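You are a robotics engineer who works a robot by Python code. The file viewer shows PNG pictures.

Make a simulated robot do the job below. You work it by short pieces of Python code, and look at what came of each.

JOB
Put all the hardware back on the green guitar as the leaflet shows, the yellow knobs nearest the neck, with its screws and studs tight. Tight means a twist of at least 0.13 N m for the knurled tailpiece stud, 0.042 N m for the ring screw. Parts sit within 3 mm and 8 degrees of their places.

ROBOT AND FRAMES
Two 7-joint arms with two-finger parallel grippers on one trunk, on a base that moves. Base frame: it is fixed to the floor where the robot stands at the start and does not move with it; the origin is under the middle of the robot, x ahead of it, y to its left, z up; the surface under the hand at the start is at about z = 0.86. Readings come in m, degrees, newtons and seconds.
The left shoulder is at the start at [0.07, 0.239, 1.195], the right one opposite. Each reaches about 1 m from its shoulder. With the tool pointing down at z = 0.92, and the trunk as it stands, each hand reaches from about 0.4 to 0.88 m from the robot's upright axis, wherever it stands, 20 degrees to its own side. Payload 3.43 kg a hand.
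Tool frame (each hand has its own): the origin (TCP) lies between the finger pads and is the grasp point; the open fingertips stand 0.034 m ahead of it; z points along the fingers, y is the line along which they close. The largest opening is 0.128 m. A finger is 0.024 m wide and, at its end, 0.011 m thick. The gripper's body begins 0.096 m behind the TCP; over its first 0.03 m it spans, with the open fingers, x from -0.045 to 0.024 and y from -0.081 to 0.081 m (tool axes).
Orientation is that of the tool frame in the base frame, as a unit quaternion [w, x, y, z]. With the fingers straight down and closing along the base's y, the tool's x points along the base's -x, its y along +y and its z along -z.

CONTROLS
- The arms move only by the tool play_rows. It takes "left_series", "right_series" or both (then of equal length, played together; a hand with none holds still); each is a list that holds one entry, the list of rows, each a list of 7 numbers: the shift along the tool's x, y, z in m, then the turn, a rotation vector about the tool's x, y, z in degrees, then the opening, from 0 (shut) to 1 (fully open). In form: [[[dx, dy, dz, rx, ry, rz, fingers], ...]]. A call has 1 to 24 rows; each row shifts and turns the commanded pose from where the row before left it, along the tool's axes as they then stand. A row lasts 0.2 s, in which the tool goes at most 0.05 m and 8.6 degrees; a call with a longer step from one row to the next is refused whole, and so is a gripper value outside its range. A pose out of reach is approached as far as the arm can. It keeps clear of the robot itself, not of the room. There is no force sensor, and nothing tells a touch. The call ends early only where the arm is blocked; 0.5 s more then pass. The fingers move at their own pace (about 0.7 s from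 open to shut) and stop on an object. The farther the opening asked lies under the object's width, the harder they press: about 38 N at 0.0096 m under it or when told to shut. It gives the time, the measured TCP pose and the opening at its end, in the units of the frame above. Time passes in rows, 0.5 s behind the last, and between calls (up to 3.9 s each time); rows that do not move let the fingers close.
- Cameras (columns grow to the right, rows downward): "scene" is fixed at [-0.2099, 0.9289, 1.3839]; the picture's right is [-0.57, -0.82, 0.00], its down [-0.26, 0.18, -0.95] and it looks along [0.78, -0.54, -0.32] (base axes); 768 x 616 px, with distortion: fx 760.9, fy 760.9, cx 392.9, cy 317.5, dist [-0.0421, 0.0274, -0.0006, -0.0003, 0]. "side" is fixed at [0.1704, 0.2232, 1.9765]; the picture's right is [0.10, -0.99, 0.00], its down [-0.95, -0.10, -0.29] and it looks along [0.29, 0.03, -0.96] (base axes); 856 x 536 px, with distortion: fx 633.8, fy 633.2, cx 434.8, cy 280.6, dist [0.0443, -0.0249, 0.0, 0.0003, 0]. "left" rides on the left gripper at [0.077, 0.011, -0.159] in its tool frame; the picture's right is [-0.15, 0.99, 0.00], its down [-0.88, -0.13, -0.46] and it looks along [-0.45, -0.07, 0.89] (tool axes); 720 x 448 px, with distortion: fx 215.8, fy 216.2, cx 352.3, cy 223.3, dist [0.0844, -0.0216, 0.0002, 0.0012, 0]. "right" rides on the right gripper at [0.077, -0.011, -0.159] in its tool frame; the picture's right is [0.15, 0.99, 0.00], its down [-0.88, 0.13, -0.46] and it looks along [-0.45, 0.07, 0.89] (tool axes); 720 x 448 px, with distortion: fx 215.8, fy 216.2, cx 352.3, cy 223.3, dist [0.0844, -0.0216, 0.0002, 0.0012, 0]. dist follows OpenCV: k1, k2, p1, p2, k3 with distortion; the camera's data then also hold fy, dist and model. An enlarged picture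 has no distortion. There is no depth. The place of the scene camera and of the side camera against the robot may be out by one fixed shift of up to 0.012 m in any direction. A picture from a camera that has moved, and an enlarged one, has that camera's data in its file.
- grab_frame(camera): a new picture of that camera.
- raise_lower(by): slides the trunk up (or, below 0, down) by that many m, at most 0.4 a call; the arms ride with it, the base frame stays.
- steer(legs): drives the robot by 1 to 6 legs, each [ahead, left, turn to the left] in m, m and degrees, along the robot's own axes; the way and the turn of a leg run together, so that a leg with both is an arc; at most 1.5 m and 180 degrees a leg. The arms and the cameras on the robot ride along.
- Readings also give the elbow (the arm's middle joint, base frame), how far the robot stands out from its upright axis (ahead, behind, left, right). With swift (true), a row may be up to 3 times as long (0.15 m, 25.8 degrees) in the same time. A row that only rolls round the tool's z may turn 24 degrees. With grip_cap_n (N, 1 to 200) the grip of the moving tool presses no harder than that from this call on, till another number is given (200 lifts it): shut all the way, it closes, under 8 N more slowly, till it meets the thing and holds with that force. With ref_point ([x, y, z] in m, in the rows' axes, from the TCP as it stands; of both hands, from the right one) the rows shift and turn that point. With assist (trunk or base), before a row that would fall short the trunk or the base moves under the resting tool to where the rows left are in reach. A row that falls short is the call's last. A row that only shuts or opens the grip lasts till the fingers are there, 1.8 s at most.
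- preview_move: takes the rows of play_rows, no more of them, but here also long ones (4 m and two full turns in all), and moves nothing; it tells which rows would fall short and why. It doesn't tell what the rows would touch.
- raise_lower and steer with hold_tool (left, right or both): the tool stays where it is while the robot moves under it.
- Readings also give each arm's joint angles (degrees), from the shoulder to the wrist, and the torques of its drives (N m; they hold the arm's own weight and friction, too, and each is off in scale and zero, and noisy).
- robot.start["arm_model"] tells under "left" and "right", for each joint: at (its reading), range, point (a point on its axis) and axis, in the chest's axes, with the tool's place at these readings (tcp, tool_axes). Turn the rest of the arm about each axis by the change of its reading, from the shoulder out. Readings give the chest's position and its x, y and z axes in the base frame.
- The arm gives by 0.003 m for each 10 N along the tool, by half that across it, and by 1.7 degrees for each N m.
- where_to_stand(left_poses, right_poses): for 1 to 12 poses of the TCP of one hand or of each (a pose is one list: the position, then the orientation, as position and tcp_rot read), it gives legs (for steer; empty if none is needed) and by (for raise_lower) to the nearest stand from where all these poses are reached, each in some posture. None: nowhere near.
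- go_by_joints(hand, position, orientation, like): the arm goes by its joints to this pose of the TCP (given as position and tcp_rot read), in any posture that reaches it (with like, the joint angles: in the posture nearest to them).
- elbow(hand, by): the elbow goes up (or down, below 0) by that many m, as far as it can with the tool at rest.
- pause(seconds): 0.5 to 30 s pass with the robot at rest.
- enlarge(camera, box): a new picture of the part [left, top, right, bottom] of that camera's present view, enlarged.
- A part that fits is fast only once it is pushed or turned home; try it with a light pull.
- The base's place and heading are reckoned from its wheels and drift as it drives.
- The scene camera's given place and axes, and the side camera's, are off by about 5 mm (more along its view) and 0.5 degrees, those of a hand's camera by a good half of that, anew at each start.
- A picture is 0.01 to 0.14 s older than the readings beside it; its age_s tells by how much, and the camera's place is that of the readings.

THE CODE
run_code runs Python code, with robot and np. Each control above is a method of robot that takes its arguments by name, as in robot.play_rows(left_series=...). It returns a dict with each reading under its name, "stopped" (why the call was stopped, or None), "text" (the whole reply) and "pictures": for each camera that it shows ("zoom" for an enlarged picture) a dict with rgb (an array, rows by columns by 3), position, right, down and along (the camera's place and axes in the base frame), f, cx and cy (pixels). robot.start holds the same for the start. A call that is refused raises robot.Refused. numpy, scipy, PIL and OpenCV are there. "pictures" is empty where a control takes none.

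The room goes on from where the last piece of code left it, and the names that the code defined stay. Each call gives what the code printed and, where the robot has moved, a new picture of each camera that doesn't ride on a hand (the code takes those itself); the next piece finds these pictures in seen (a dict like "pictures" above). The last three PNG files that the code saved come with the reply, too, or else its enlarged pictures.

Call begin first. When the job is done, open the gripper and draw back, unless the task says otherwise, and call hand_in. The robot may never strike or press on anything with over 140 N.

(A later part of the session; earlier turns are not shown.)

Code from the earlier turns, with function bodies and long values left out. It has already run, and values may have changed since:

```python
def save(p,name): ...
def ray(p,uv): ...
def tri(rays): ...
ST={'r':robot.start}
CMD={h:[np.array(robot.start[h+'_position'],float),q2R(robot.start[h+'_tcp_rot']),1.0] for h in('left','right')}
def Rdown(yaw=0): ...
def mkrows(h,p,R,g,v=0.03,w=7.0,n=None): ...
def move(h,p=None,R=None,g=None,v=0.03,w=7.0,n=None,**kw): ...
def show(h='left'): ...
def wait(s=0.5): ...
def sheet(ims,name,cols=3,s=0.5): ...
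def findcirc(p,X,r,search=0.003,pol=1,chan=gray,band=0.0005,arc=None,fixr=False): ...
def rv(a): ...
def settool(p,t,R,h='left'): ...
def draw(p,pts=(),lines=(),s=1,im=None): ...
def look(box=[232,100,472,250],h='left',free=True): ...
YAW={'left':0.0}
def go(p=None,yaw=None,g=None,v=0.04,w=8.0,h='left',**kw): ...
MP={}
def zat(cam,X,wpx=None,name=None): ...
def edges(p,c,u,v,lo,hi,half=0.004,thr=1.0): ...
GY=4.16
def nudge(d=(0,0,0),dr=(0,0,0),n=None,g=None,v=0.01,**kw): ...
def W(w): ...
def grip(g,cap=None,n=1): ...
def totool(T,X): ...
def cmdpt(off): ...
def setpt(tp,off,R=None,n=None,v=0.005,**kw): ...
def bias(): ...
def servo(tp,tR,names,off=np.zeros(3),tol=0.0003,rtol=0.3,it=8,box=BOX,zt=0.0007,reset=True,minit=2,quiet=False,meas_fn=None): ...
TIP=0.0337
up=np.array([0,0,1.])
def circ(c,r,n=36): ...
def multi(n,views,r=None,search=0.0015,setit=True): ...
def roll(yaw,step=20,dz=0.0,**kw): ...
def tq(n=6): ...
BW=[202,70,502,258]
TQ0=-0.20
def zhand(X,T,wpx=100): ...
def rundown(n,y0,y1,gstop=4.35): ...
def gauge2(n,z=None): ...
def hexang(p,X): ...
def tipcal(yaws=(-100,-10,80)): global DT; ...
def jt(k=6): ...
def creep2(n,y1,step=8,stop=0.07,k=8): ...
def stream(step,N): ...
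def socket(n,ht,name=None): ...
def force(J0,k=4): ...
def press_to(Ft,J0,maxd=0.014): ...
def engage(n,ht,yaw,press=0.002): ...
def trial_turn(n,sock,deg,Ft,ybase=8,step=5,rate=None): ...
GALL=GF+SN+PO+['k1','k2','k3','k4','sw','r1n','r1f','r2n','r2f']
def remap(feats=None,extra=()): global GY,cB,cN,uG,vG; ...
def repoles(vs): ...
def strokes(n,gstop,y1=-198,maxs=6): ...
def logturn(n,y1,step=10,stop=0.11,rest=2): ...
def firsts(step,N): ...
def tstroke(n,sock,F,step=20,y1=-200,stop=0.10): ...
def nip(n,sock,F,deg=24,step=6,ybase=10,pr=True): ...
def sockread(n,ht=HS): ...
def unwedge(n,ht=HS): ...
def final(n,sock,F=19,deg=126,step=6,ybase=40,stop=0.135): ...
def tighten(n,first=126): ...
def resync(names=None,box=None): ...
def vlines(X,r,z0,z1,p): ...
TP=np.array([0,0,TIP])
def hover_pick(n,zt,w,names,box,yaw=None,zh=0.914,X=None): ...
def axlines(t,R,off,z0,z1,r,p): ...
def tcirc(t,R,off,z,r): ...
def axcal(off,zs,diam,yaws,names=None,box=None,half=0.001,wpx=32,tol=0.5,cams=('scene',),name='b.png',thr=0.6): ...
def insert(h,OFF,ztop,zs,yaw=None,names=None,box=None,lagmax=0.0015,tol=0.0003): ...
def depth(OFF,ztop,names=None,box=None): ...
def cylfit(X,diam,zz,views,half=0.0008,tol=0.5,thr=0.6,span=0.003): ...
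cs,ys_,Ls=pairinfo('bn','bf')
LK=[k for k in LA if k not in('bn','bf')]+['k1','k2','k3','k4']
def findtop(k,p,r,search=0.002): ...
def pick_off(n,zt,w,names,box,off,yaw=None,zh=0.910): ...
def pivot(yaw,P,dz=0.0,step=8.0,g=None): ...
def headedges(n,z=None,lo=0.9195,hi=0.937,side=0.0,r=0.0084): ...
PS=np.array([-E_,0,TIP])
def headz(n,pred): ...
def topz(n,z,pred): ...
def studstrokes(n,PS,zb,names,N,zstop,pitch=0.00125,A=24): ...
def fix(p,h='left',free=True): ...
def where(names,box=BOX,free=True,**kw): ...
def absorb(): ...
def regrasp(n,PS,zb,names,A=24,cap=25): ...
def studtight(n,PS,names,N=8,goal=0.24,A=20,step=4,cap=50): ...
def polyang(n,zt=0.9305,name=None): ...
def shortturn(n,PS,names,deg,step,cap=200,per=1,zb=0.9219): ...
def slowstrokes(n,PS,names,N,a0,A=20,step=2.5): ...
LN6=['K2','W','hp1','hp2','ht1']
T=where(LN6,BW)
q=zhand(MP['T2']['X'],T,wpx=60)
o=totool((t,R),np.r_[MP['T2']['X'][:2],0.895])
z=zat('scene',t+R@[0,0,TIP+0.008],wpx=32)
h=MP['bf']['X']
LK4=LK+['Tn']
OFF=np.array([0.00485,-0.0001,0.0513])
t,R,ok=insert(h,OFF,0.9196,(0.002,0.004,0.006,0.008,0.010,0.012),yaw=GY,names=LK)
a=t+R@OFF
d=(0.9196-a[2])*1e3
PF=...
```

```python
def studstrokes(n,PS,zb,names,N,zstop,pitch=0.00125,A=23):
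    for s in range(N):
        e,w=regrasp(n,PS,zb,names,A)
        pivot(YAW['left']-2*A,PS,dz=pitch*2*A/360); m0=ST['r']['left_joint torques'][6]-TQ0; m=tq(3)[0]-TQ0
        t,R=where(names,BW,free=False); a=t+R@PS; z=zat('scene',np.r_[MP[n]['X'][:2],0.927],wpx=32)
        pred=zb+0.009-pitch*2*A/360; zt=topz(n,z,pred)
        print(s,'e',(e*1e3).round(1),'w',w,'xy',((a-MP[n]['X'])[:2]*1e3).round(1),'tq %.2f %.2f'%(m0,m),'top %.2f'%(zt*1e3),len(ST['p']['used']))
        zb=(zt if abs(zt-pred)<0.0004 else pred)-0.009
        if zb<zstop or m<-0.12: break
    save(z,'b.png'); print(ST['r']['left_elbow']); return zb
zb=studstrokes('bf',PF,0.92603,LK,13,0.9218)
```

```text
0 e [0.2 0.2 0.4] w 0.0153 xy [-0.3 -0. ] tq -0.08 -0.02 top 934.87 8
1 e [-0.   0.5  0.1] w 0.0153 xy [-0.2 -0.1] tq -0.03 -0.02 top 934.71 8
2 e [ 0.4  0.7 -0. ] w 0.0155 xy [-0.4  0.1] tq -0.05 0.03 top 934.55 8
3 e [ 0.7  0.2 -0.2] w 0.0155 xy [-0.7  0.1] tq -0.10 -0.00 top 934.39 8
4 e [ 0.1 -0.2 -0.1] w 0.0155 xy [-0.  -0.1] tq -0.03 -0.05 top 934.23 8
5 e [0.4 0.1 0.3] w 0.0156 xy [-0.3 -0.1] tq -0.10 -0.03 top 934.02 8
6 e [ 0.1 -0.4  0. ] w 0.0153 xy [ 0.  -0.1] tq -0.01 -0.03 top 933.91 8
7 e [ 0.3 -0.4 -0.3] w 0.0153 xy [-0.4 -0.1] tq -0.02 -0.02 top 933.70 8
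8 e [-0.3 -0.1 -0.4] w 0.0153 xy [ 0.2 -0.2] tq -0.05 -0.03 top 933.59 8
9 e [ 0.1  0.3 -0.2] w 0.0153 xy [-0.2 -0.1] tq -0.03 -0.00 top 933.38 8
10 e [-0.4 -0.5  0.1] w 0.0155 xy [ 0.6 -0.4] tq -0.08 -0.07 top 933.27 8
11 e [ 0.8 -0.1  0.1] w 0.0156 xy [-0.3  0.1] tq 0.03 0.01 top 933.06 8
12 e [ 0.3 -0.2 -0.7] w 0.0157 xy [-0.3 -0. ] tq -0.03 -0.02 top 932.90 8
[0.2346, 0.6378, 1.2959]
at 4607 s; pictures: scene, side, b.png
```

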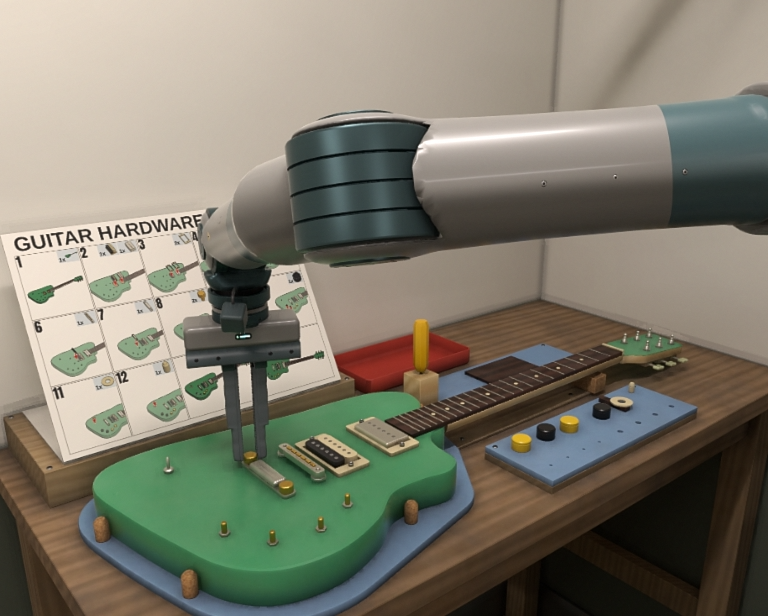

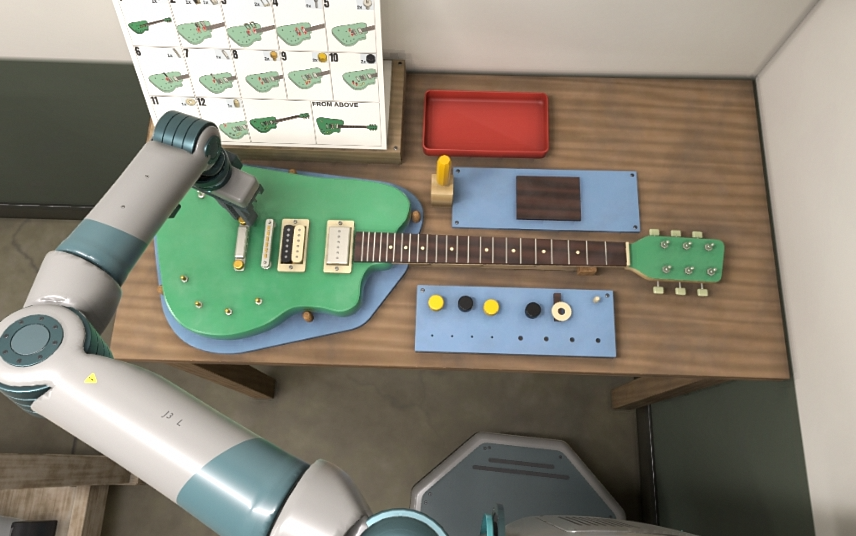

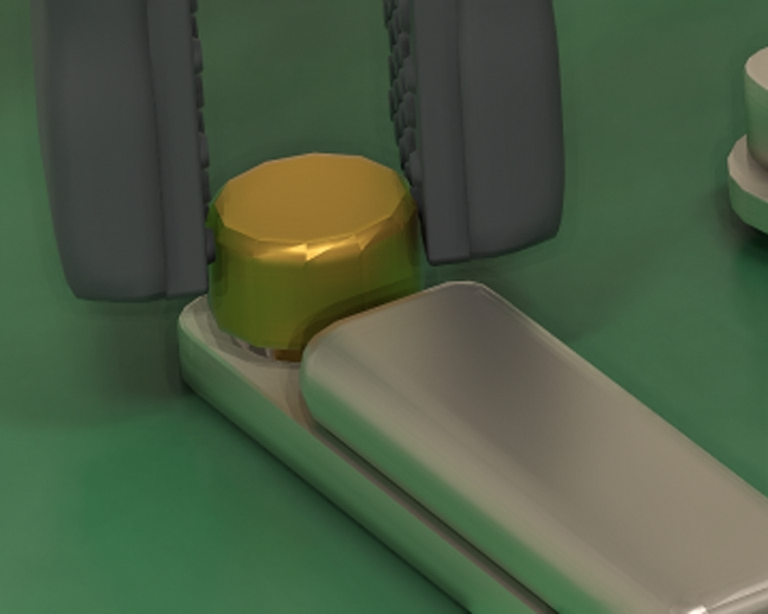

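```python
zb=studstrokes('bf',PF,zb,LK,18,0.92175,A=20)
```

```text
0 e [-0.  -0.   0.2] w 0.0158 xy [ 0.1 -0.1] tq -0.03 -0.01 top 932.76 8
1 e [ 0.5  0.4 -0.2] w 0.0157 xy [-0.4  0.1] tq -0.01 0.01 top 932.67 8
2 e [0.4 0.1 0.2] w 0.0155 xy [-0.3  0.1] tq -0.03 -0.02 top 932.53 8
3 e [-0.5 -0.5  0.4] w 0.0158 xy [ 0.4 -0.2] tq 0.02 0.00 top 932.34 8
4 e [ 0.4 -0.   0.1] w 0.0157 xy [-0.2 -0.1] tq -0.09 -0.03 top 932.25 8
5 e [ 0.2  0.  -0.7] w 0.0153 xy [-0.2 -0.2] tq -0.04 -0.01 top 932.11 8
6 e [-0.5 -0.2  0.4] w 0.0158 xy [ 0.3 -0.3] tq -0.07 -0.01 top 931.92 8
7 e [ 0.5  0.4 -0.4] w 0.0159 xy [-0.5  0.1] tq -0.09 0.00 top 931.83 8
8 e [ 0.2 -0.4 -0.8] w 0.0157 xy [-0.1 -0.1] tq -0.03 -0.02 top 931.69 8
9 e [ 0.2 -0.  -0.9] w 0.0154 xy [-0.2 -0. ] tq -0.06 0.03 top 931.50 8
10 e [ 0.2  0.4 -0.6] w 0.0155 xy [-0.2 -0.1] tq -0.03 -0.01 top 931.41 8
11 e [0.8 0.1 0.3] w 0.0155 xy [-0.6 -0. ] tq -0.06 -0.03 top 931.27 8
12 e [-0.2  0.4 -0.2] w 0.0158 xy [ 0.2 -0.1] tq -0.11 -0.03 top 931.13 8
13 e [-0.5 -0.1 -0.2] w 0.0158 xy [ 0.6 -0.3] tq -0.07 -0.02 top 930.99 8
14 e [ 0.2 -0.   0.1] w 0.0155 xy [-0.1 -0. ] tq 0.02 0.00 top 930.85 8
15 e [-0.1 -0.5 -0.8] w 0.0155 xy [ 0.3 -0.1] tq 0.01 0.04 top 930.71 8
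[0.2381, 0.6359, 1.2996]
at 4750 s; pictures: scene, side, b.png
```

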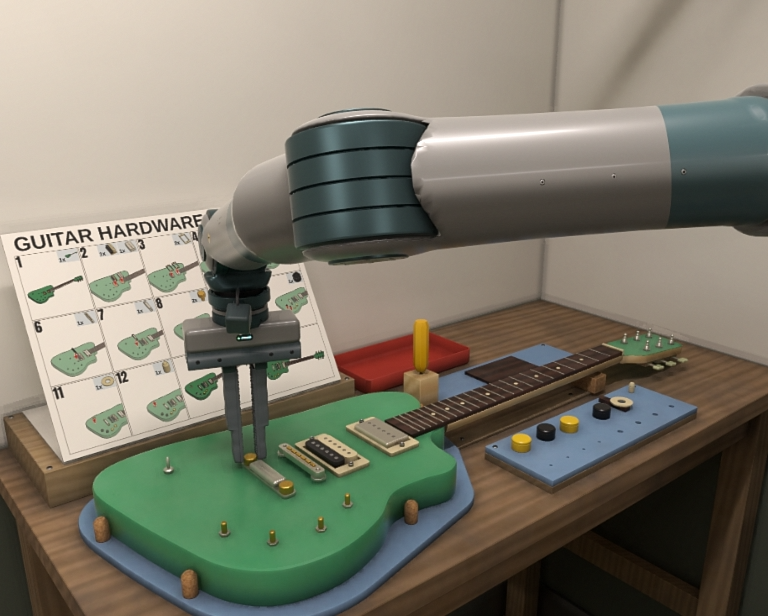

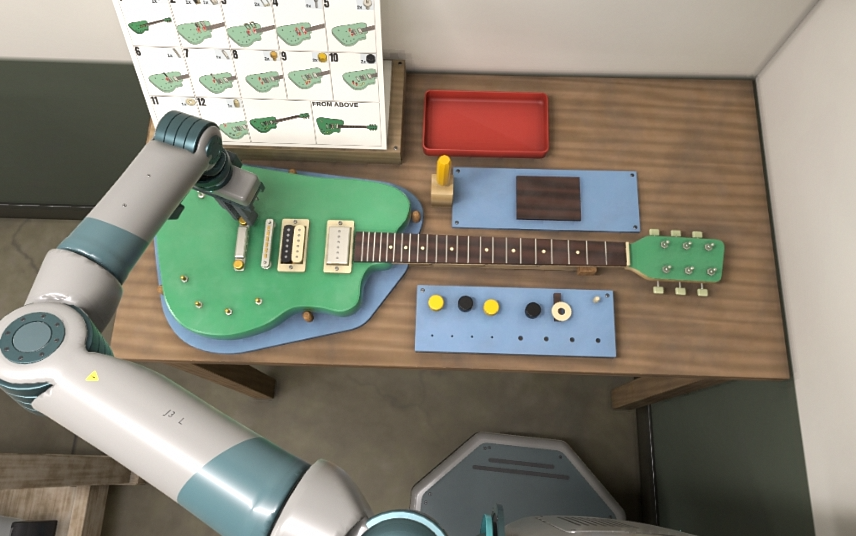

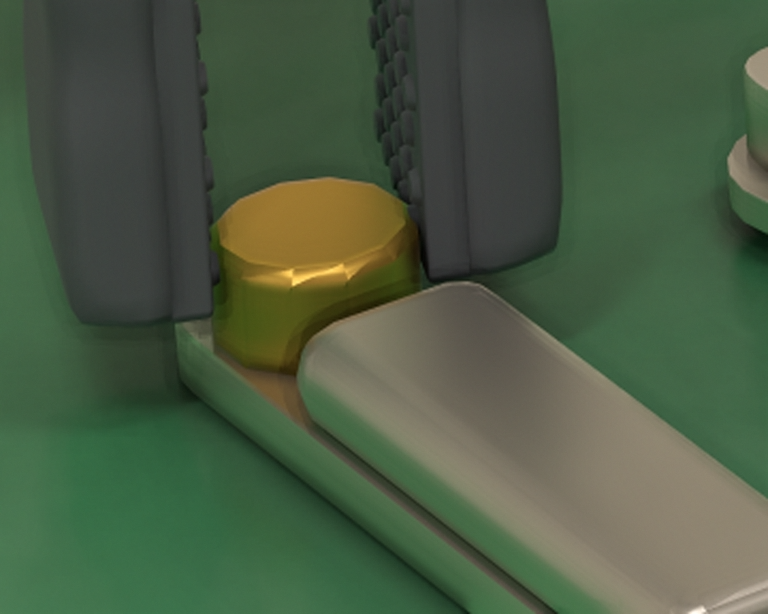

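```python
grip(W(0.024)); a0=polyang('bf')[0]; print(a0,polyang('bn'))
a0=slowstrokes('bf',PF,LK,10,a0,A=17.5)
z=zat('scene',np.r_[MP['bf']['X'][:2],0.927],wpx=32,name='b.png'); print(topz('bf',z,0.9305),polyang('bn'))
```

```text
24.0 (np.float64(14.0), np.float64(0.99), np.float64(2.02))
0 w 0.0152 mean -0.046 peak(4) -0.085 angle (np.float64(19.0), np.float64(0.32), np.float64(1.89)) moved 5.0
1 w 0.0152 mean -0.125 peak(4) -0.165 angle (np.float64(16.0), np.float64(0.27), np.float64(1.79)) moved 3.0
2 w 0.0153 mean -0.195 peak(4) -0.215 angle (np.float64(27.5), np.float64(0.39), np.float64(1.86)) moved 18.5
3 w 0.0153 mean -0.172 peak(4) -0.227 angle (np.float64(20.5), np.float64(0.34), np.float64(1.93)) moved 7.0
4 w 0.0152 mean -0.173 peak(4) -0.200 angle (np.float64(14.5), np.float64(0.29), np.float64(1.81)) moved 6.0
5 w 0.015 mean -0.187 peak(4) -0.240 angle (np.float64(9.5), np.float64(0.29), np.float64(1.91)) moved 5.0
6 w 0.0148 mean -0.159 peak(4) -0.177 angle (np.float64(3.5), np.float64(0.43), np.float64(1.82)) moved 6.0
7 w 0.0154 mean -0.194 peak(4) -0.230 angle (np.float64(29.0), np.float64(0.43), np.float64(1.88)) moved 4.5
8 w 0.0154 mean -0.176 peak(4) -0.207 angle (np.float64(24.5), np.float64(0.37), np.float64(1.95)) moved 4.5
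9 w 0.0151 mean -0.167 peak(4) -0.227 angle (np.float64(20.5), np.float64(0.33), np.float64(1.92)) moved 4.0
0.9304500000000001 (np.float64(14.0), np.float64(1.09), np.float64(2.06))
at 4920 s; pictures: scene, side, b.png
```

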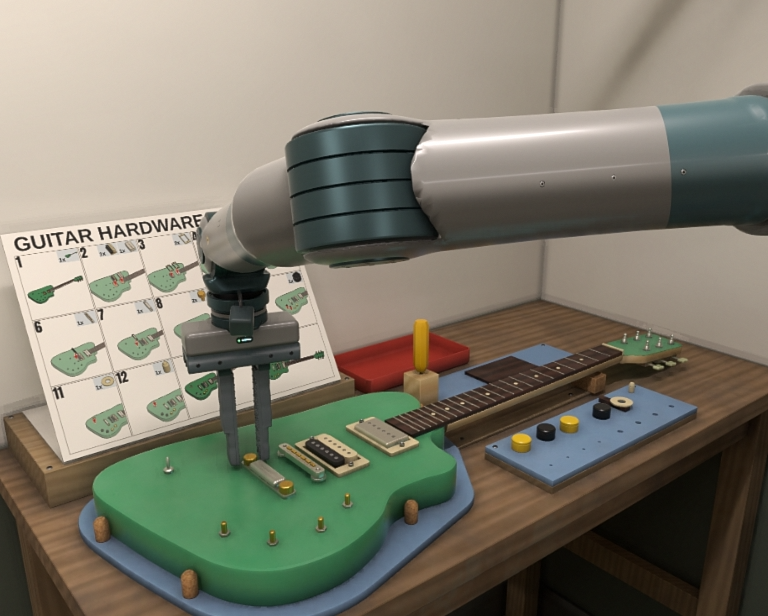

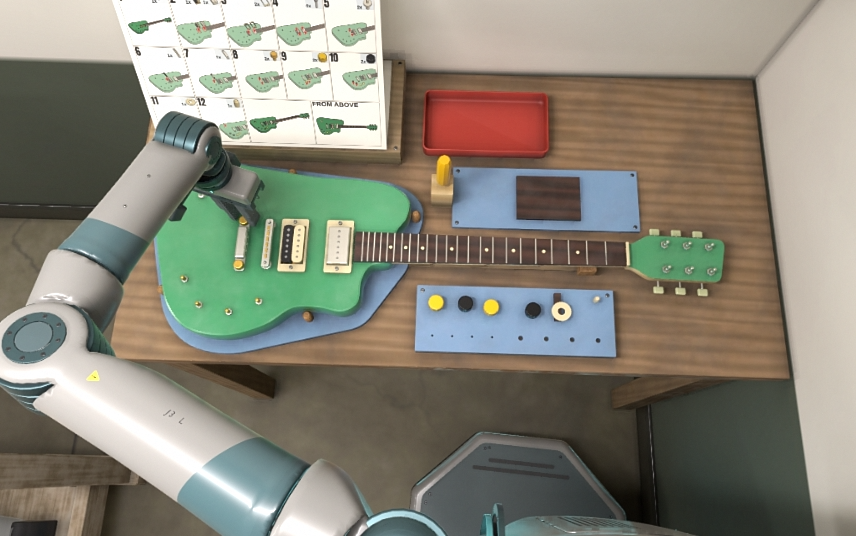

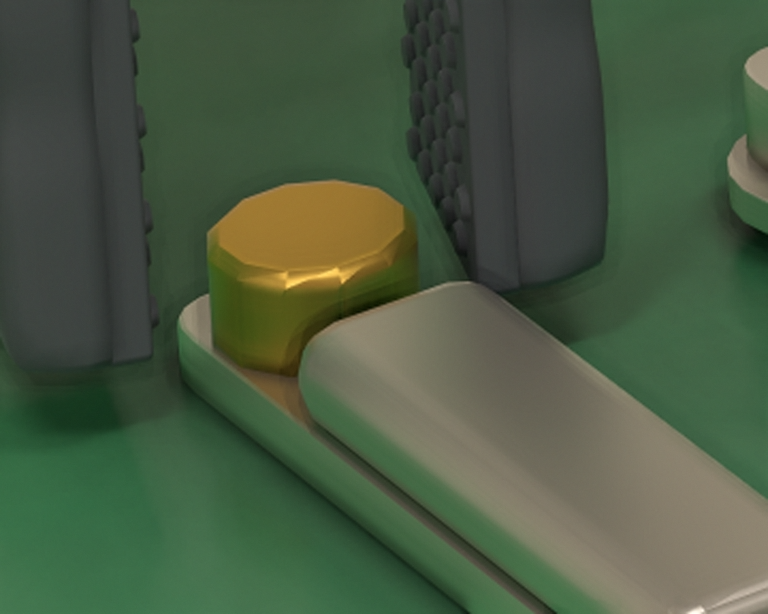

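```python
pivot(GY,PF); nudge([0,0,0.015],v=0.005); go(np.r_[CMD['left'][0][:2],1.04]); resync(); move('left',R=Rdown(YAW['left']))
go([0.449,0.2466,1.04],GY-90,g=W(0.036)); wait(); print(ST['r']['left_elbow'])
GF=['d1','d2','d3','Zc0','Zc3','Zc5','Zb0','Zb3','Zb5','k1','k2','k3','k4']
zat('scene',cs+[0,0,0.004],wpx=100,name='c.png')
vs=remap(extra=[zat('side',[0.42,0.62,0.92]),zat('scene',[0.42,0.62,0.92])])
print({k:MP[k] for k in('Y1','K1','Y2','K2')})
LN7=['Y1','K1','Y2','h1','h2','h3','d1','d2','d3']
t,R=pick_off('Y1',0.8848,0.034,LN7,BW,[0,0],zh=0.905); o=totool((t,R),np.r_[MP['Y1']['X'][:2],0.8804]); print('bottom in tool',o*1e3,ST['p']['used'])
print(grip(0,cap=200))
nudge([0,0,0.008],v=0.004); nudge([0,0,0.02]); wait(); t,R=where([k for k in LN7 if k!='Y1'],BW); o[1]=0
z=zat('scene',t+R@[0,0,TIP],wpx=48)
save(draw(z,lines=[tcirc(t,R,o,o[2],0.01325),tcirc(t,R,o,o[2]-0.015,0.01325)]),'b.png')
q=settool(look([312,160,392,210]),t,R); save(draw(q,lines=[tcirc(t,R,o,o[2],0.01325),tcirc(t,R,o,o[2]-0.015,0.01325)]),'a.png')
```

```text
resync [ 0.5  1.  -0.8] [ 0.26 -0.15 -0.57]
[0.3495, 0.5668, 1.3282]
guitar shift mm, mrad [-0.05  0.03  0.67] n 7 ['Zb0', 'Zb3', 'Zb5', 'Zc5', 'd1', 'd2', 'd3'] res 1.75
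{'Y1': {'X': array([0.4489, 0.2466, 0.8956]), 'r': 0.01325, 'key': 'n', 'far': True}, 'K1': {'X': array([0.4527, 0.1948, 0.8956]), 'r': 0.01325, 'key': 'n', 'far': True}, 'Y2': {'X': array([0.4507, 0.1492, 0.8956]), 'r': 0.01325, 'key': 'n', 'far': True}, 'K2': {'X': array([0.453 , 0.0759, 0.8956]), 'r': 0.01325, 'key': 'n', 'far': True}}
  servo 3 e [-0.39  1.1  -0.  ] rot [-0.17 -0.01  0.02] b [-0.06 -0.42  2.37] 4 0.67
  servo 6 e [ 0.85  0.26 -0.61] rot [-0.08 -0.03  0.03] b [-0.37 -0.04  2.22] 4 0.89
bottom in tool [ 0.1913  0.8691 38.7106] ['Y1', 'h1', 'd2', 'd3']
0.0259
at 4955 s; pictures: scene, side, c.png, b.png, a.png
```

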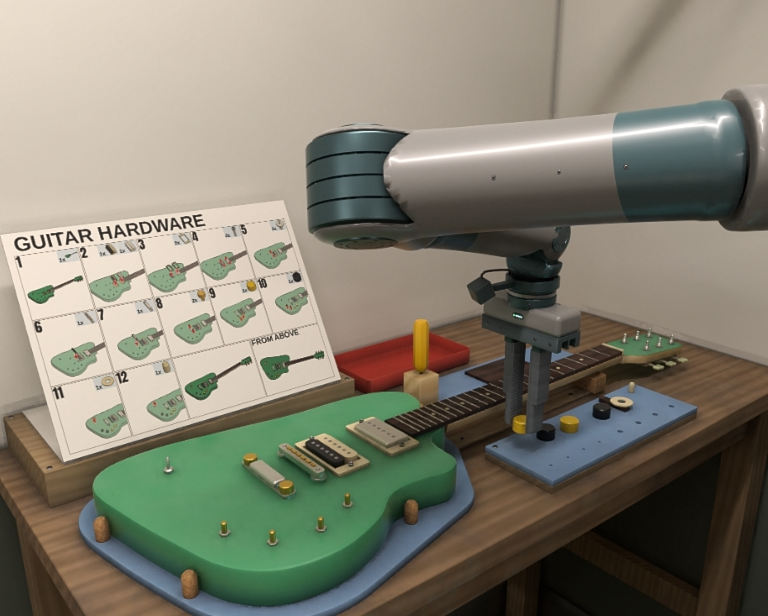

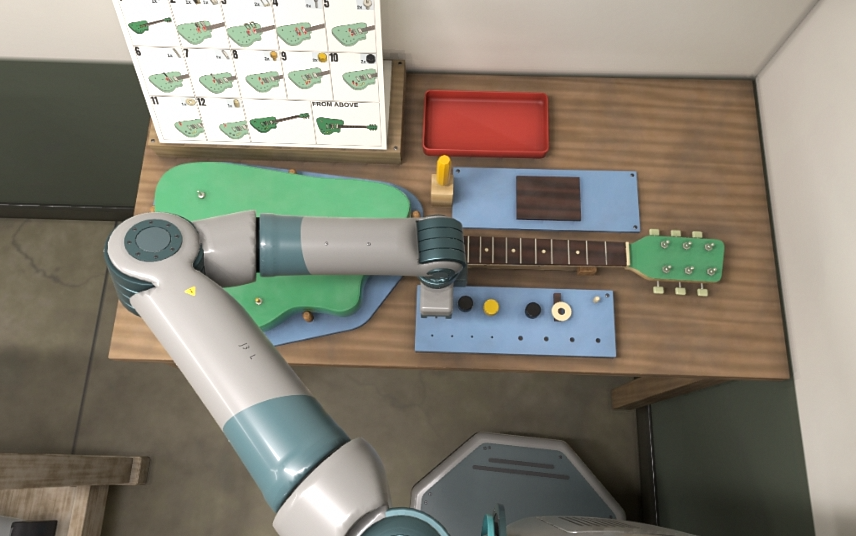

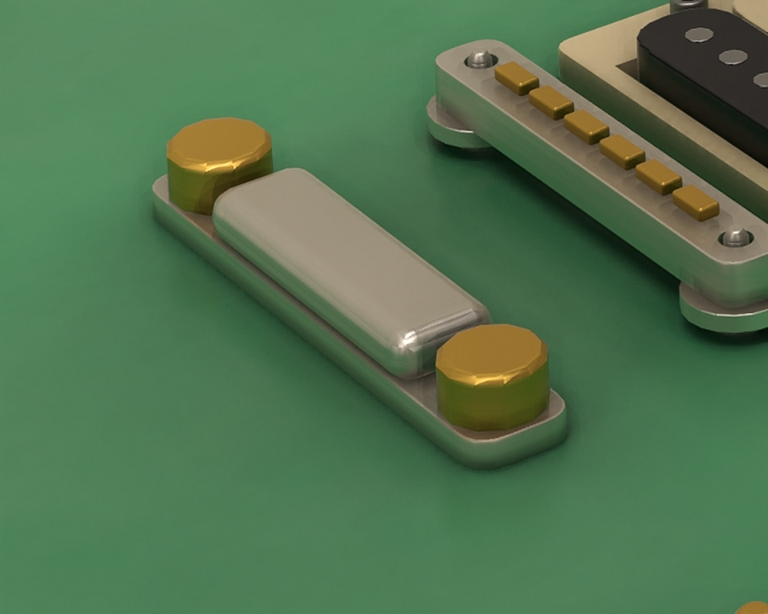

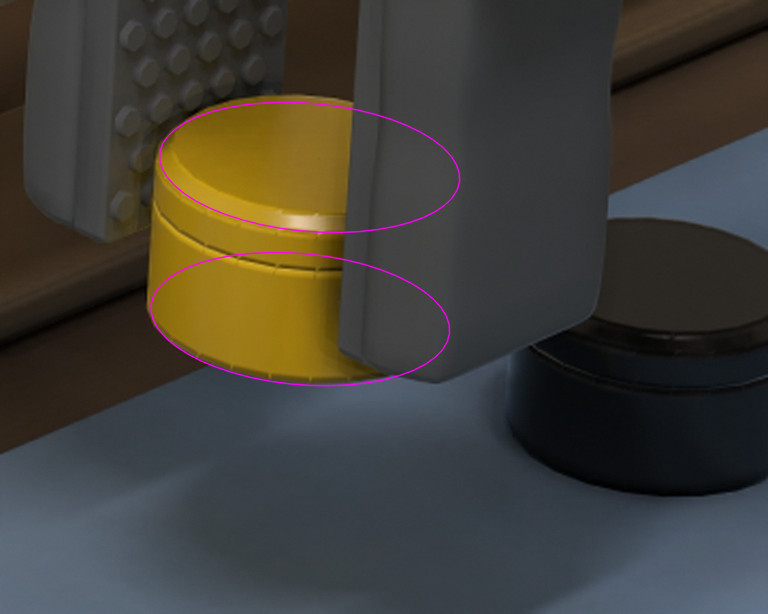

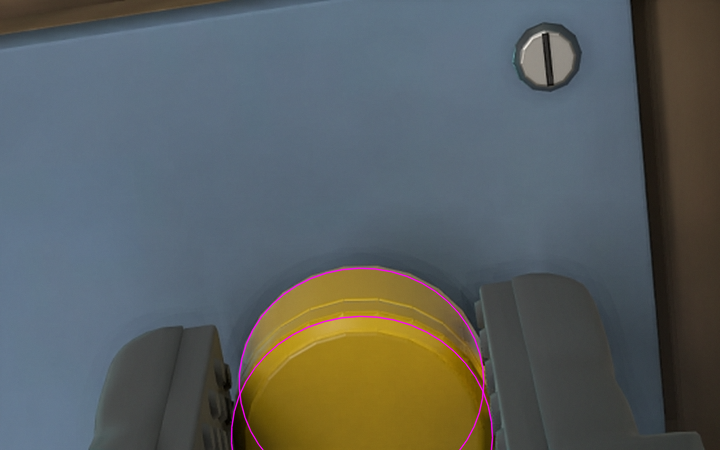

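```python
def knobcal(o,names,yaws,r=0.01325,name='b.png'):
    """fit the knob's bottom centre (tool axes) to its lower rim as the hand and scene cameras see it"""
    obs=[]; ims=[]
    for yw in yaws:
        roll(yw); wait(); t,R=where(names,BW); X=t+R@o
        z=zat('scene',t+R@(o-[0,0,0.006]),wpx=48); q=settool(look([312,160,392,210]),t,R)
        for p,half in((z,60),(q,60)):
            if p is z: d=p['position']-X; a=np.degrees(np.arctan2(d[1],d[0]))
            else: a=np.degrees(np.arctan2(R[1,0],R[0,0]))
            c=findcirc(p,X,r,0.001,pol=0,arc=(a-half,a+half),fixr=True)
            if c and c['q']>0.5:
                oo,dd=ray(p,c['uv']); obs.append((R.T@(oo-t),R.T@dd))
            print('  ',round(yw),'scene' if p is z else 'hand',None if not c else ((totool((t,R),c['X'])*1e3).round(2),round(c['q'],2)),len(ST['p']['used']))
        ims.append((z,t,R))
    X,e=tri(obs); print('bottom',(X*1e3).round(2),'res',(np.array(e)*1e3).round(2))
    sheet([draw(z,lines=[tcirc(t,R,X,X[2],r),tcirc(t,R,X,X[2]-0.015,r)]) for z,t,R in ims],name,cols=2,s=0.8); return X
h=MP['k1']['X']; o=np.array([0.0002,0,0.0387]); ST['solid']=False
go(np.r_[CMD['left'][0][:2],1.03]); go([h[0],h[1],1.03]); go([h[0],h[1],0.985],v=0.02); wait(); resync(); move('left',R=Rdown(YAW['left']))
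LQ=[k for k in LK if k!='k1']
OFF=knobcal(o,LQ,(GY+150,GY-30))
```

```text
resync [ 0.7 -1.2  0.5] [-0.    0.28  0.32]
   154 scene (array([ 0.6 , -0.13, 38.7 ]), np.float64(0.72)) 4
   154 hand (array([ 0.43,  0.16, 38.7 ]), np.float64(0.85)) 4
   -26 scene (array([-1.48, -1.13, 38.71]), np.float64(0.92)) 2
   -26 hand (array([ 0.48,  0.21, 38.7 ]), np.float64(0.82)) 2
bottom [ 0.42 -0.18 38.2 ] res [0.34 0.41 0.96 0.48]
at 4976 s; pictures: scene, side, b.png
```

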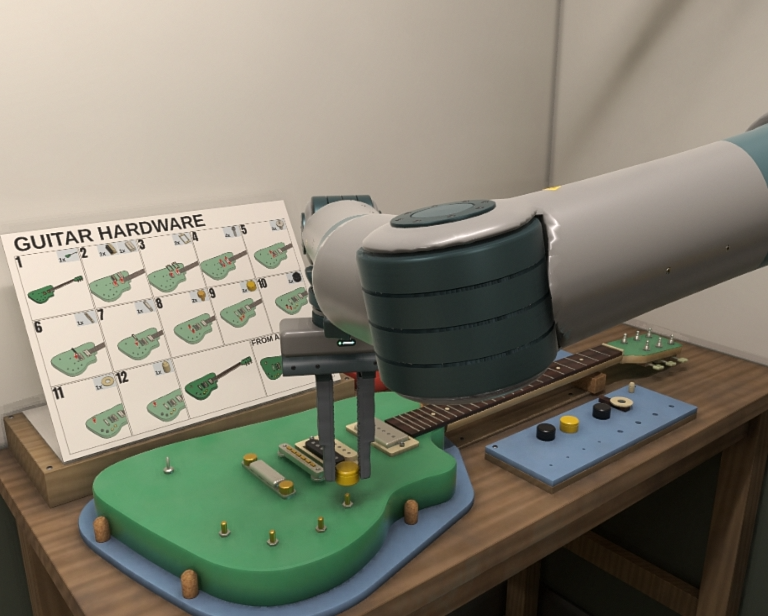

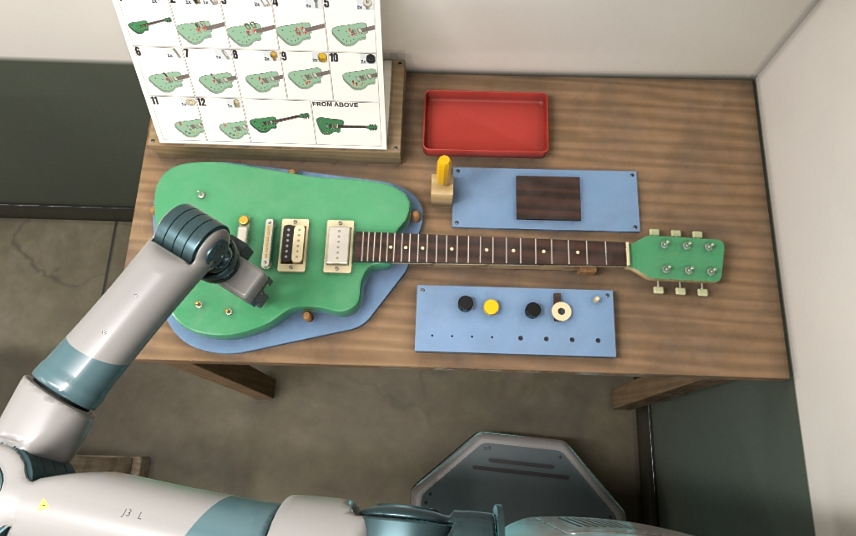

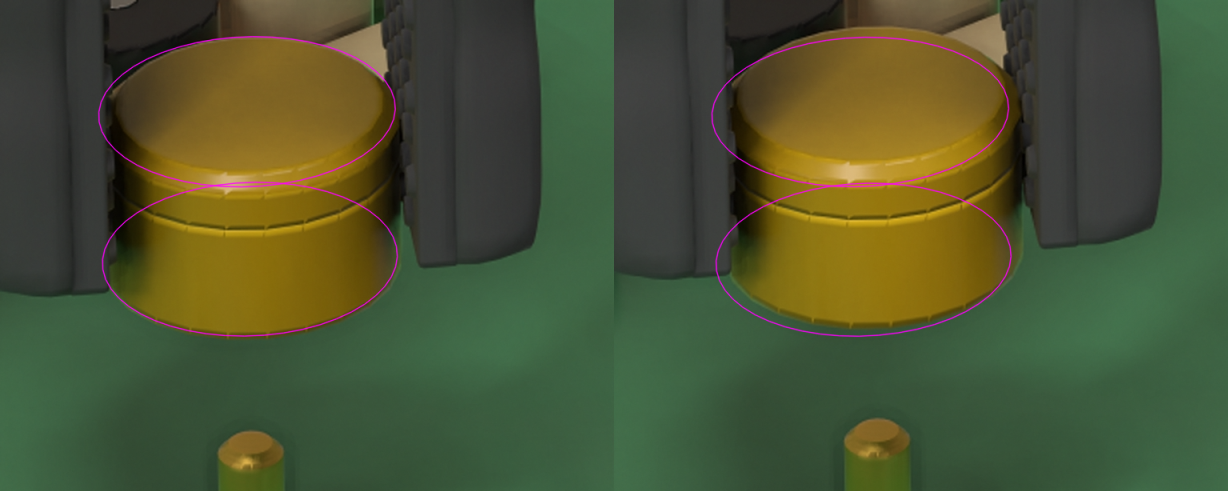

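```python
OFF=np.array([0.00048,0.0001,0.0387]); print(ST['r']['left_elbow'],ST['r']['left_joint angles'])
nudge([0,0,0.03]); roll(GY-90); ST['r']=robot.elbow(hand='left',by=0.10); print(ST['r']['stopped'],ST['r']['left_elbow']); resync(); move('left',R=Rdown(YAW['left']))
go([h[0],h[1],0.982],v=0.02); ims=[]
for yw in(GY-120,GY-150):
    roll(yw); wait(); t,R=where(LQ,BW,verbose=True); print(ST['p']['resid']); ims.append(draw(ST['p'],pts=[MP[k]['X'] for k in LQ]))
sheet(ims,'a.png',cols=2,s=1); show(); print(ST['r']['left_elbow'])
```

```text
[0.097, 0.6651, 1.2574] [-7.6, 82.6, -0.5, 115.9, 79.9, -85.7, -0.1]
None [0.0956, 0.667, 1.3016]
resync [-0.7  0.4  1.1] [-0.32 -0.01 -0.27]
0  C0:[-0.  -1.4]q0.78 Zc3:[-0.1 -0.9]q0.89 Zc5:[-0.2 -0.9]q0.92 Zb0:[ 0.1 -1. ]q1.00 Zb3:[ 0.  -0.9]q1.00 Zb5:[-0.1 -0.9]q1.00 C2:[ 0.1 -1.4]q0.75 Zc2:[ 0.1 -1. ]q0.88 Zb2:[ 0.  -0.9]q1.00 k2:[ 0.7 -0.3]q0.58 k3:[ 0.3 -0.7]q0.57
0.8069161939168339
0  Zc0:[-0.  -0.4]q0.86 Zc3:[-0.1 -0.5]q0.97 Zc5:[-0.1 -0.5]q0.92 Zb3:[-0.1 -0.5]q1.00 Zb5:[-0.1 -0.6]q1.00 Zc2:[-0.  -0.5]q0.90 Zb2:[-0.1 -0.5]q1.00 k3:[ 0.2 -0.9]q0.68
0.3455985914469011
left t 4990.9 pos [0.4139 0.5496 0.9828] err mm [ 0.8905 -0.0891  0.8   ] rot err [-0.11 -0.03  0.03] w 0.0259 J [-28.3, 92.8, 10.0, 115.7, 84.1, -72.1, -118.3]
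[0.1113, 0.6657, 1.3238]
at 4991 s; pictures: scene, side, a.png
```

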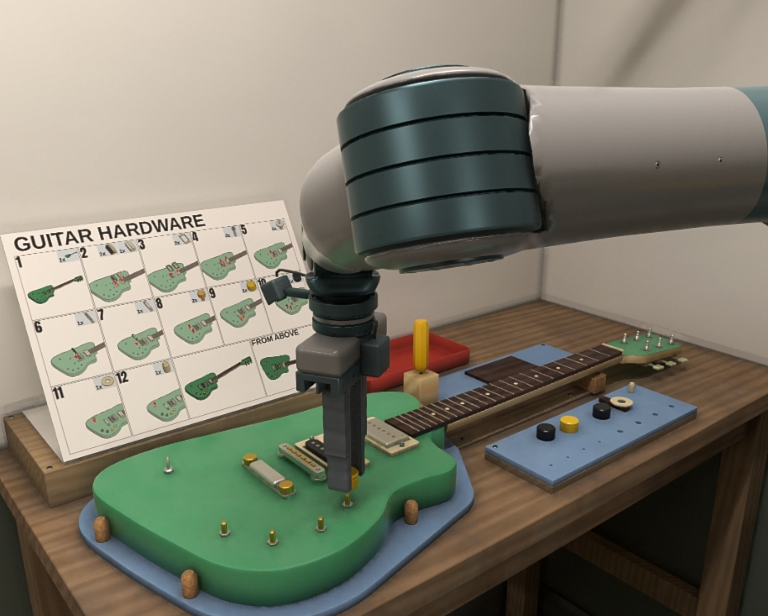

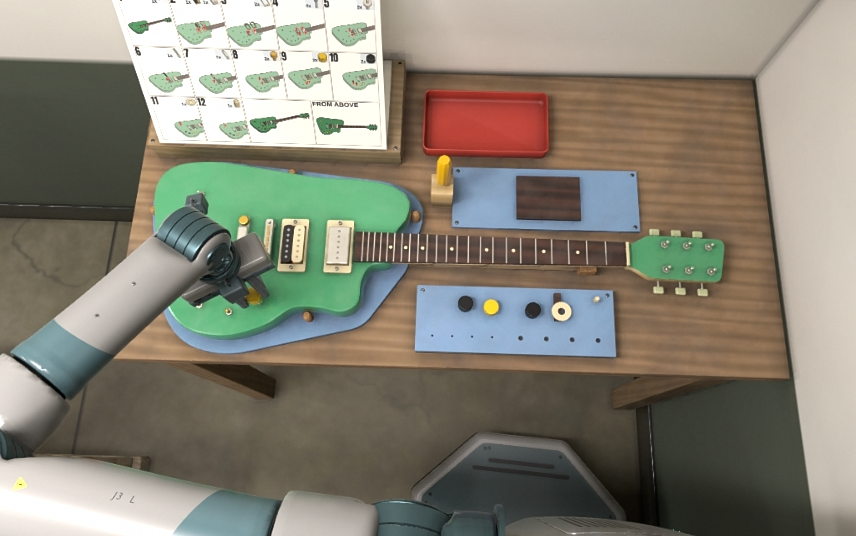

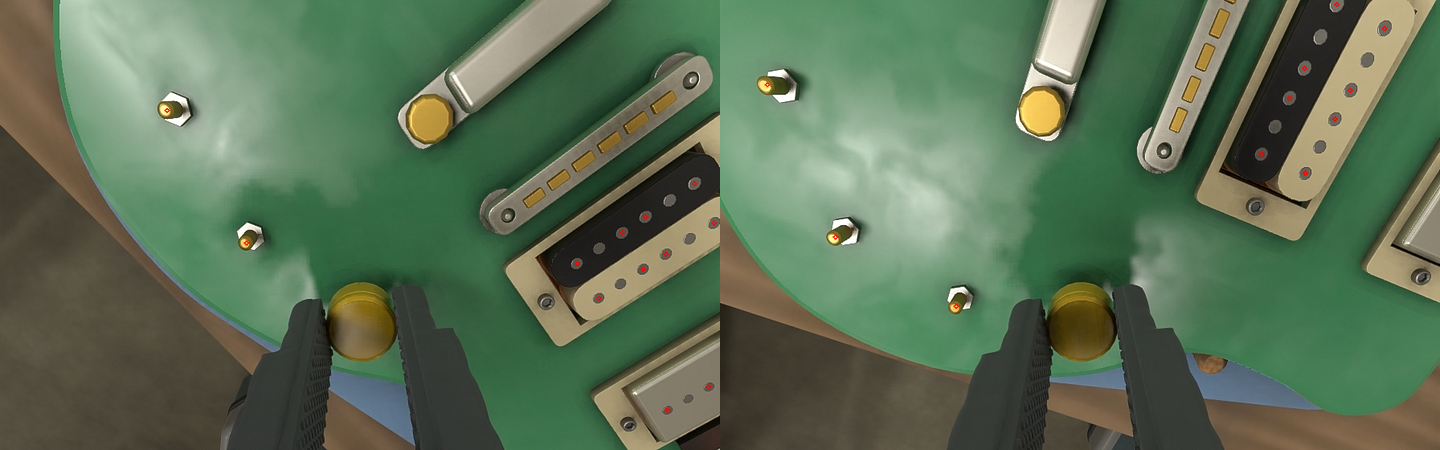

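```python
LQ=[k for k in LK if k[0]!='k']; KT=0.9316
t,R,ok=insert(h,OFF,KT,(0.002,0.004,0.006,0.008,0.010,0.012,0.014),yaw=GY-150,names=LQ,tol=0.0004)
a=t+R@OFF; print('bottom z',a[2]); zat('scene',h-[0,0,0.003],wpx=48,name='b.png'); show()
```

```text
servo 3 e [-0.66 -0.72 -0.63] rot [-0.14  0.21  0.07] b [0.53 0.57 0.35] 7 0.38
  servo 6 e [-0.    0.    0.58] rot [ 0.06 -0.47  0.02] b [-0.12 -0.08 -0.32] 7 0.35
  z cmd 0.9296 act 0.9305 dev [0.14 0.47 0.91] tilt [0.16 0.15 0.11] w 0.0259 7
  z cmd 0.9276 act 0.9286 dev [0.15 0.72 1.02] tilt [0.18 0.1  0.04] w 0.0259 7
  z cmd 0.9256 act 0.9259 dev [0.08 0.42 0.26] tilt [0.08 0.11 0.15] w 0.0259 7
  z cmd 0.9236 act 0.9242 dev [0.03 0.7  0.62] tilt [0.   0.13 0.06] w 0.0259 7
  z cmd 0.9216 act 0.9218 dev [-0.   -0.01  0.18] tilt [0.15 0.03 0.14] w 0.0259 7
  z cmd 0.9196 act 0.9201 dev [0.04 0.44 0.51] tilt [0.05 0.01 0.13] w 0.0259 6
  z cmd 0.9176 act 0.9208 dev [0.01 0.39 3.19] tilt [ 0.07 -0.03  0.05] w 0.0259 7
  contact
bottom z 0.9207926171869998
left t 5014.1 pos [0.414  0.5503 0.9582] err mm [0.9466 0.4585 2.0447] rot err [-0.01  0.01 -0.1 ] w 0.0259 J [-35.6, 97.8, 9.5, 114.2, 85.1, -63.5, -117.5]
at 5014 s; pictures: scene, side, b.png
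```

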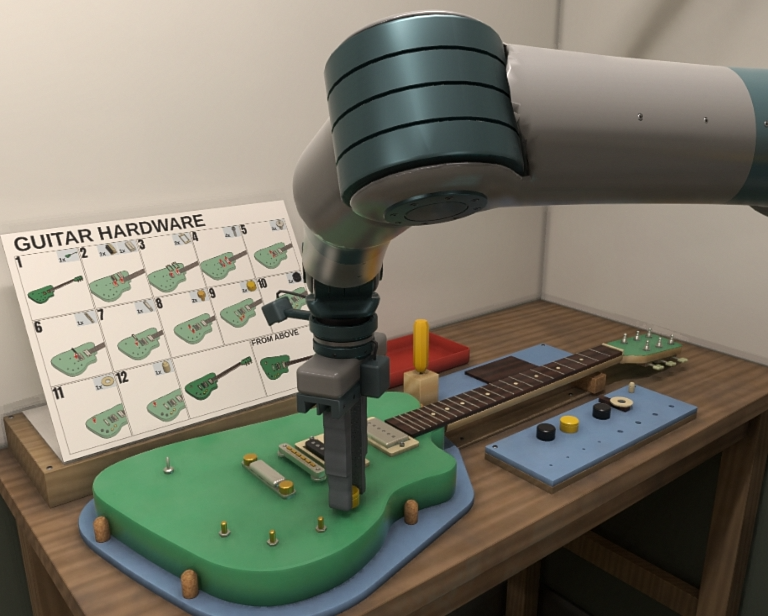

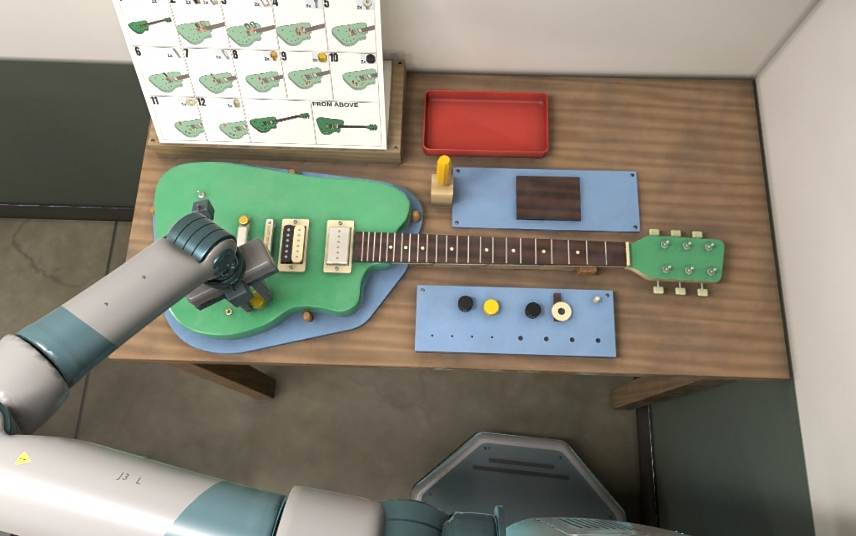

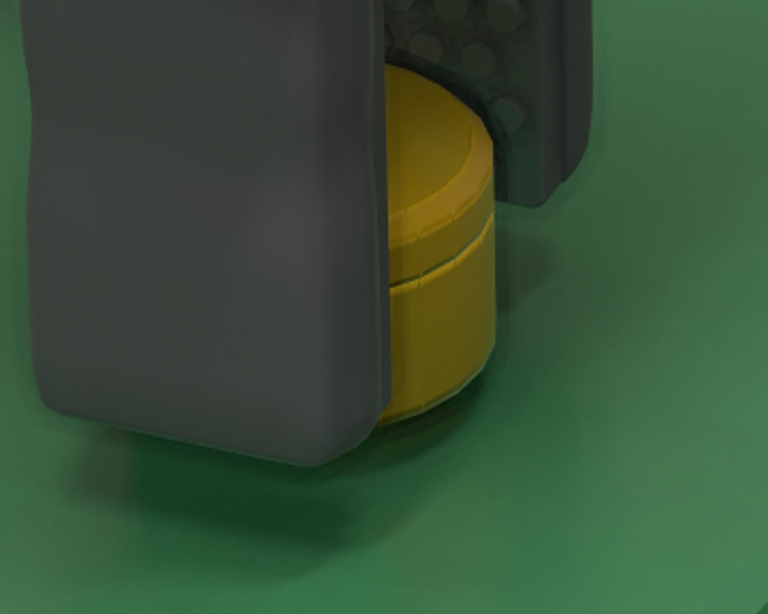

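```python
def knobz(n,z=None,zz=0.9316):
    X=np.r_[MP[n]['X'][:2],0]; z=z or zat('scene',np.r_[X[:2],0.927],wpx=48); d=z['position']-X; d[2]=0; d/=np.linalg.norm(d); sd=np.cross(up,d); side=0.008
    return [e for e in edges(z,X+d*np.sqrt(0.01325**2-side**2)+sd*side,up,sd,0.917,0.938,0.0003,3.0)]
print(knobz('k1'))
for k in range(3): nudge([0,0,-0.002],v=0.002); wait(); a=depth(OFF,KT,LQ); print(knobz('k1'))
setpt(a-bias(),OFF,v=0.004); wait(); a=depth(OFF,KT,LQ)
for k in range(2): nudge([0,0,0.001],n=1); wait(); depth(OFF,KT,LQ); print(knobz('k1'))
zat('scene',h-[0,0,0.003],wpx=48,name='b.png')
```

```text
[(920.55, 6.5), (921.25, 3.2), (931.05, 4.4), (931.65, 8.5), (934.75, 3.2)]
  depth 11.03 lag 5.0 w 0.0259
[(920.5, 6.4), (921.25, 3.2), (931.0, 4.5), (931.6, 8.5), (934.75, 3.2)]
  depth 11.00 lag 7.0 w 0.0259
[(920.55, 6.6), (921.25, 3.2), (931.05, 4.4), (931.65, 8.5), (932.15, 3.0), (934.75, 3.3)]
  depth 11.07 lag 8.9 w 0.0259
[(920.5, 6.6), (921.25, 3.2), (931.05, 4.5), (931.65, 8.5), (934.75, 3.3)]
  depth 10.79 lag 0.3 w 0.0259
  depth 10.66 lag -0.6 w 0.0259
[(920.8, 6.7), (931.3, 4.3), (931.85, 7.4), (934.95, 3.4)]
  depth 10.62 lag -1.5 w 0.0259
[(920.8, 6.6), (931.25, 4.4), (931.8, 7.6), (934.95, 3.5)]
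at 5021 s; pictures: scene, side, b.png
```

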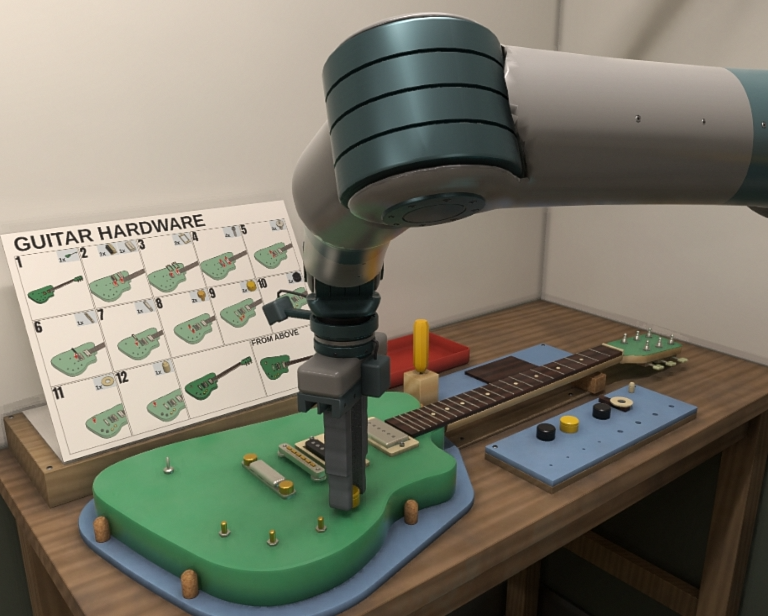

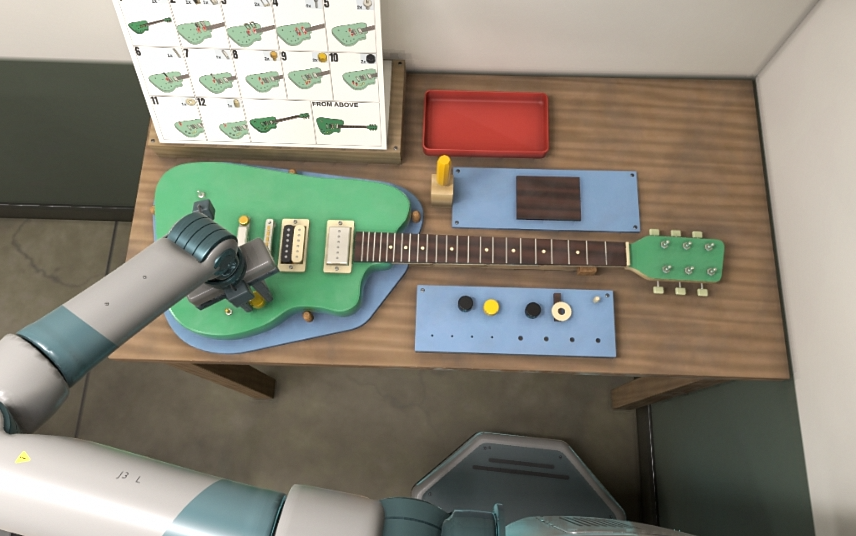

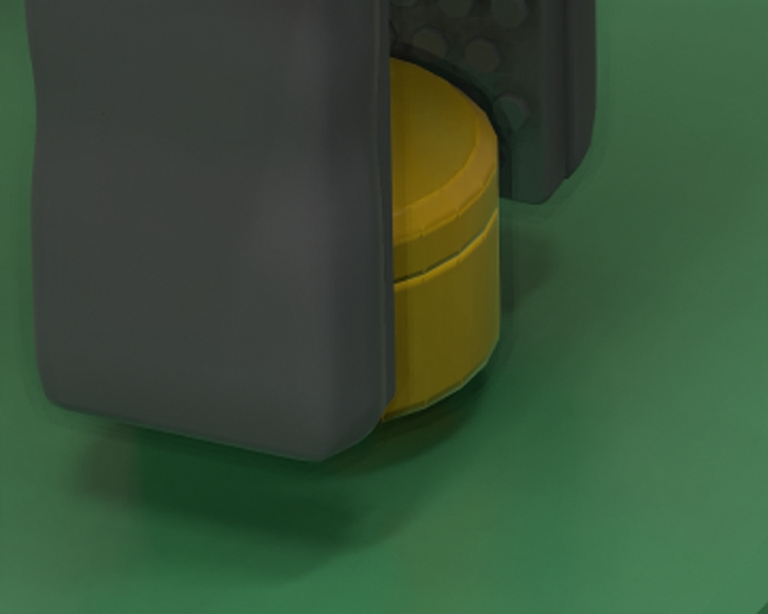

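```python
nudge([0,0,0.001],n=1); wait(); depth(OFF,KT,LQ); print(knobz('k1'))
def presshome(OFF,ztop,zhome,names,F=0.007):
    setpt(np.r_[cmdpt(OFF)[:2],zhome-F-bias()[2]],OFF,v=0.003); wait(); a=depth(OFF,ztop,names)
    setpt(np.r_[cmdpt(OFF)[:2],a[2]-0.001-bias()[2]],OFF,v=0.004); wait()
presshome(OFF,KT,0.9206,LQ); print(knobz('k1'))
grip(W(0.034)); nudge([0,0,0.02],v=0.01); go(np.r_[CMD['left'][0][:2],1.03]); wait(); print(knobz('k1'))
z=zat('scene',h-[0,0,0.003],wpx=48); save(draw(z,lines=[circ(np.r_[h[:2],zz],0.01325) for zz in(0.9206,0.9356)]),'b.png'); show(); print(ST['r']['left_elbow'])
rows=mkrows('left',np.array([0.45,0.15,1.03]),Rdown(GY-90),W(0.034),0.04,8.0,None); print(len(rows)); print(robot.preview_move(left_series=[rows])['text'][:900])
```

```text
depth 10.64 lag -2.6 w 0.0259
[(920.75, 6.6), (931.25, 4.2), (931.8, 7.6), (934.9, 3.5)]
  depth 10.60 lag 7.4 w 0.0259
[(920.8, 6.6), (931.3, 4.2), (931.85, 7.2), (935.0, 3.6)]
[(917.2, 4.2), (920.8, 7.9), (921.55, 3.8), (931.3, 5.6), (931.85, 10.8), (932.3, 3.3), (935.1, 5.5)]
left t 5028.4 pos [0.4143 0.5514 1.029 ] err mm [ 1.2635  1.2129 -1.    ] rot err [ 0.21  0.08 -0.1 ] w 0.034 J [-18.1, 88.3, 10.7, 116.6, 85.3, -84.4, -119.6]
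[0.0995, 0.6673, 1.3039]
11
every row is in reach
at 5028 s; pictures: scene, side, b.png
```

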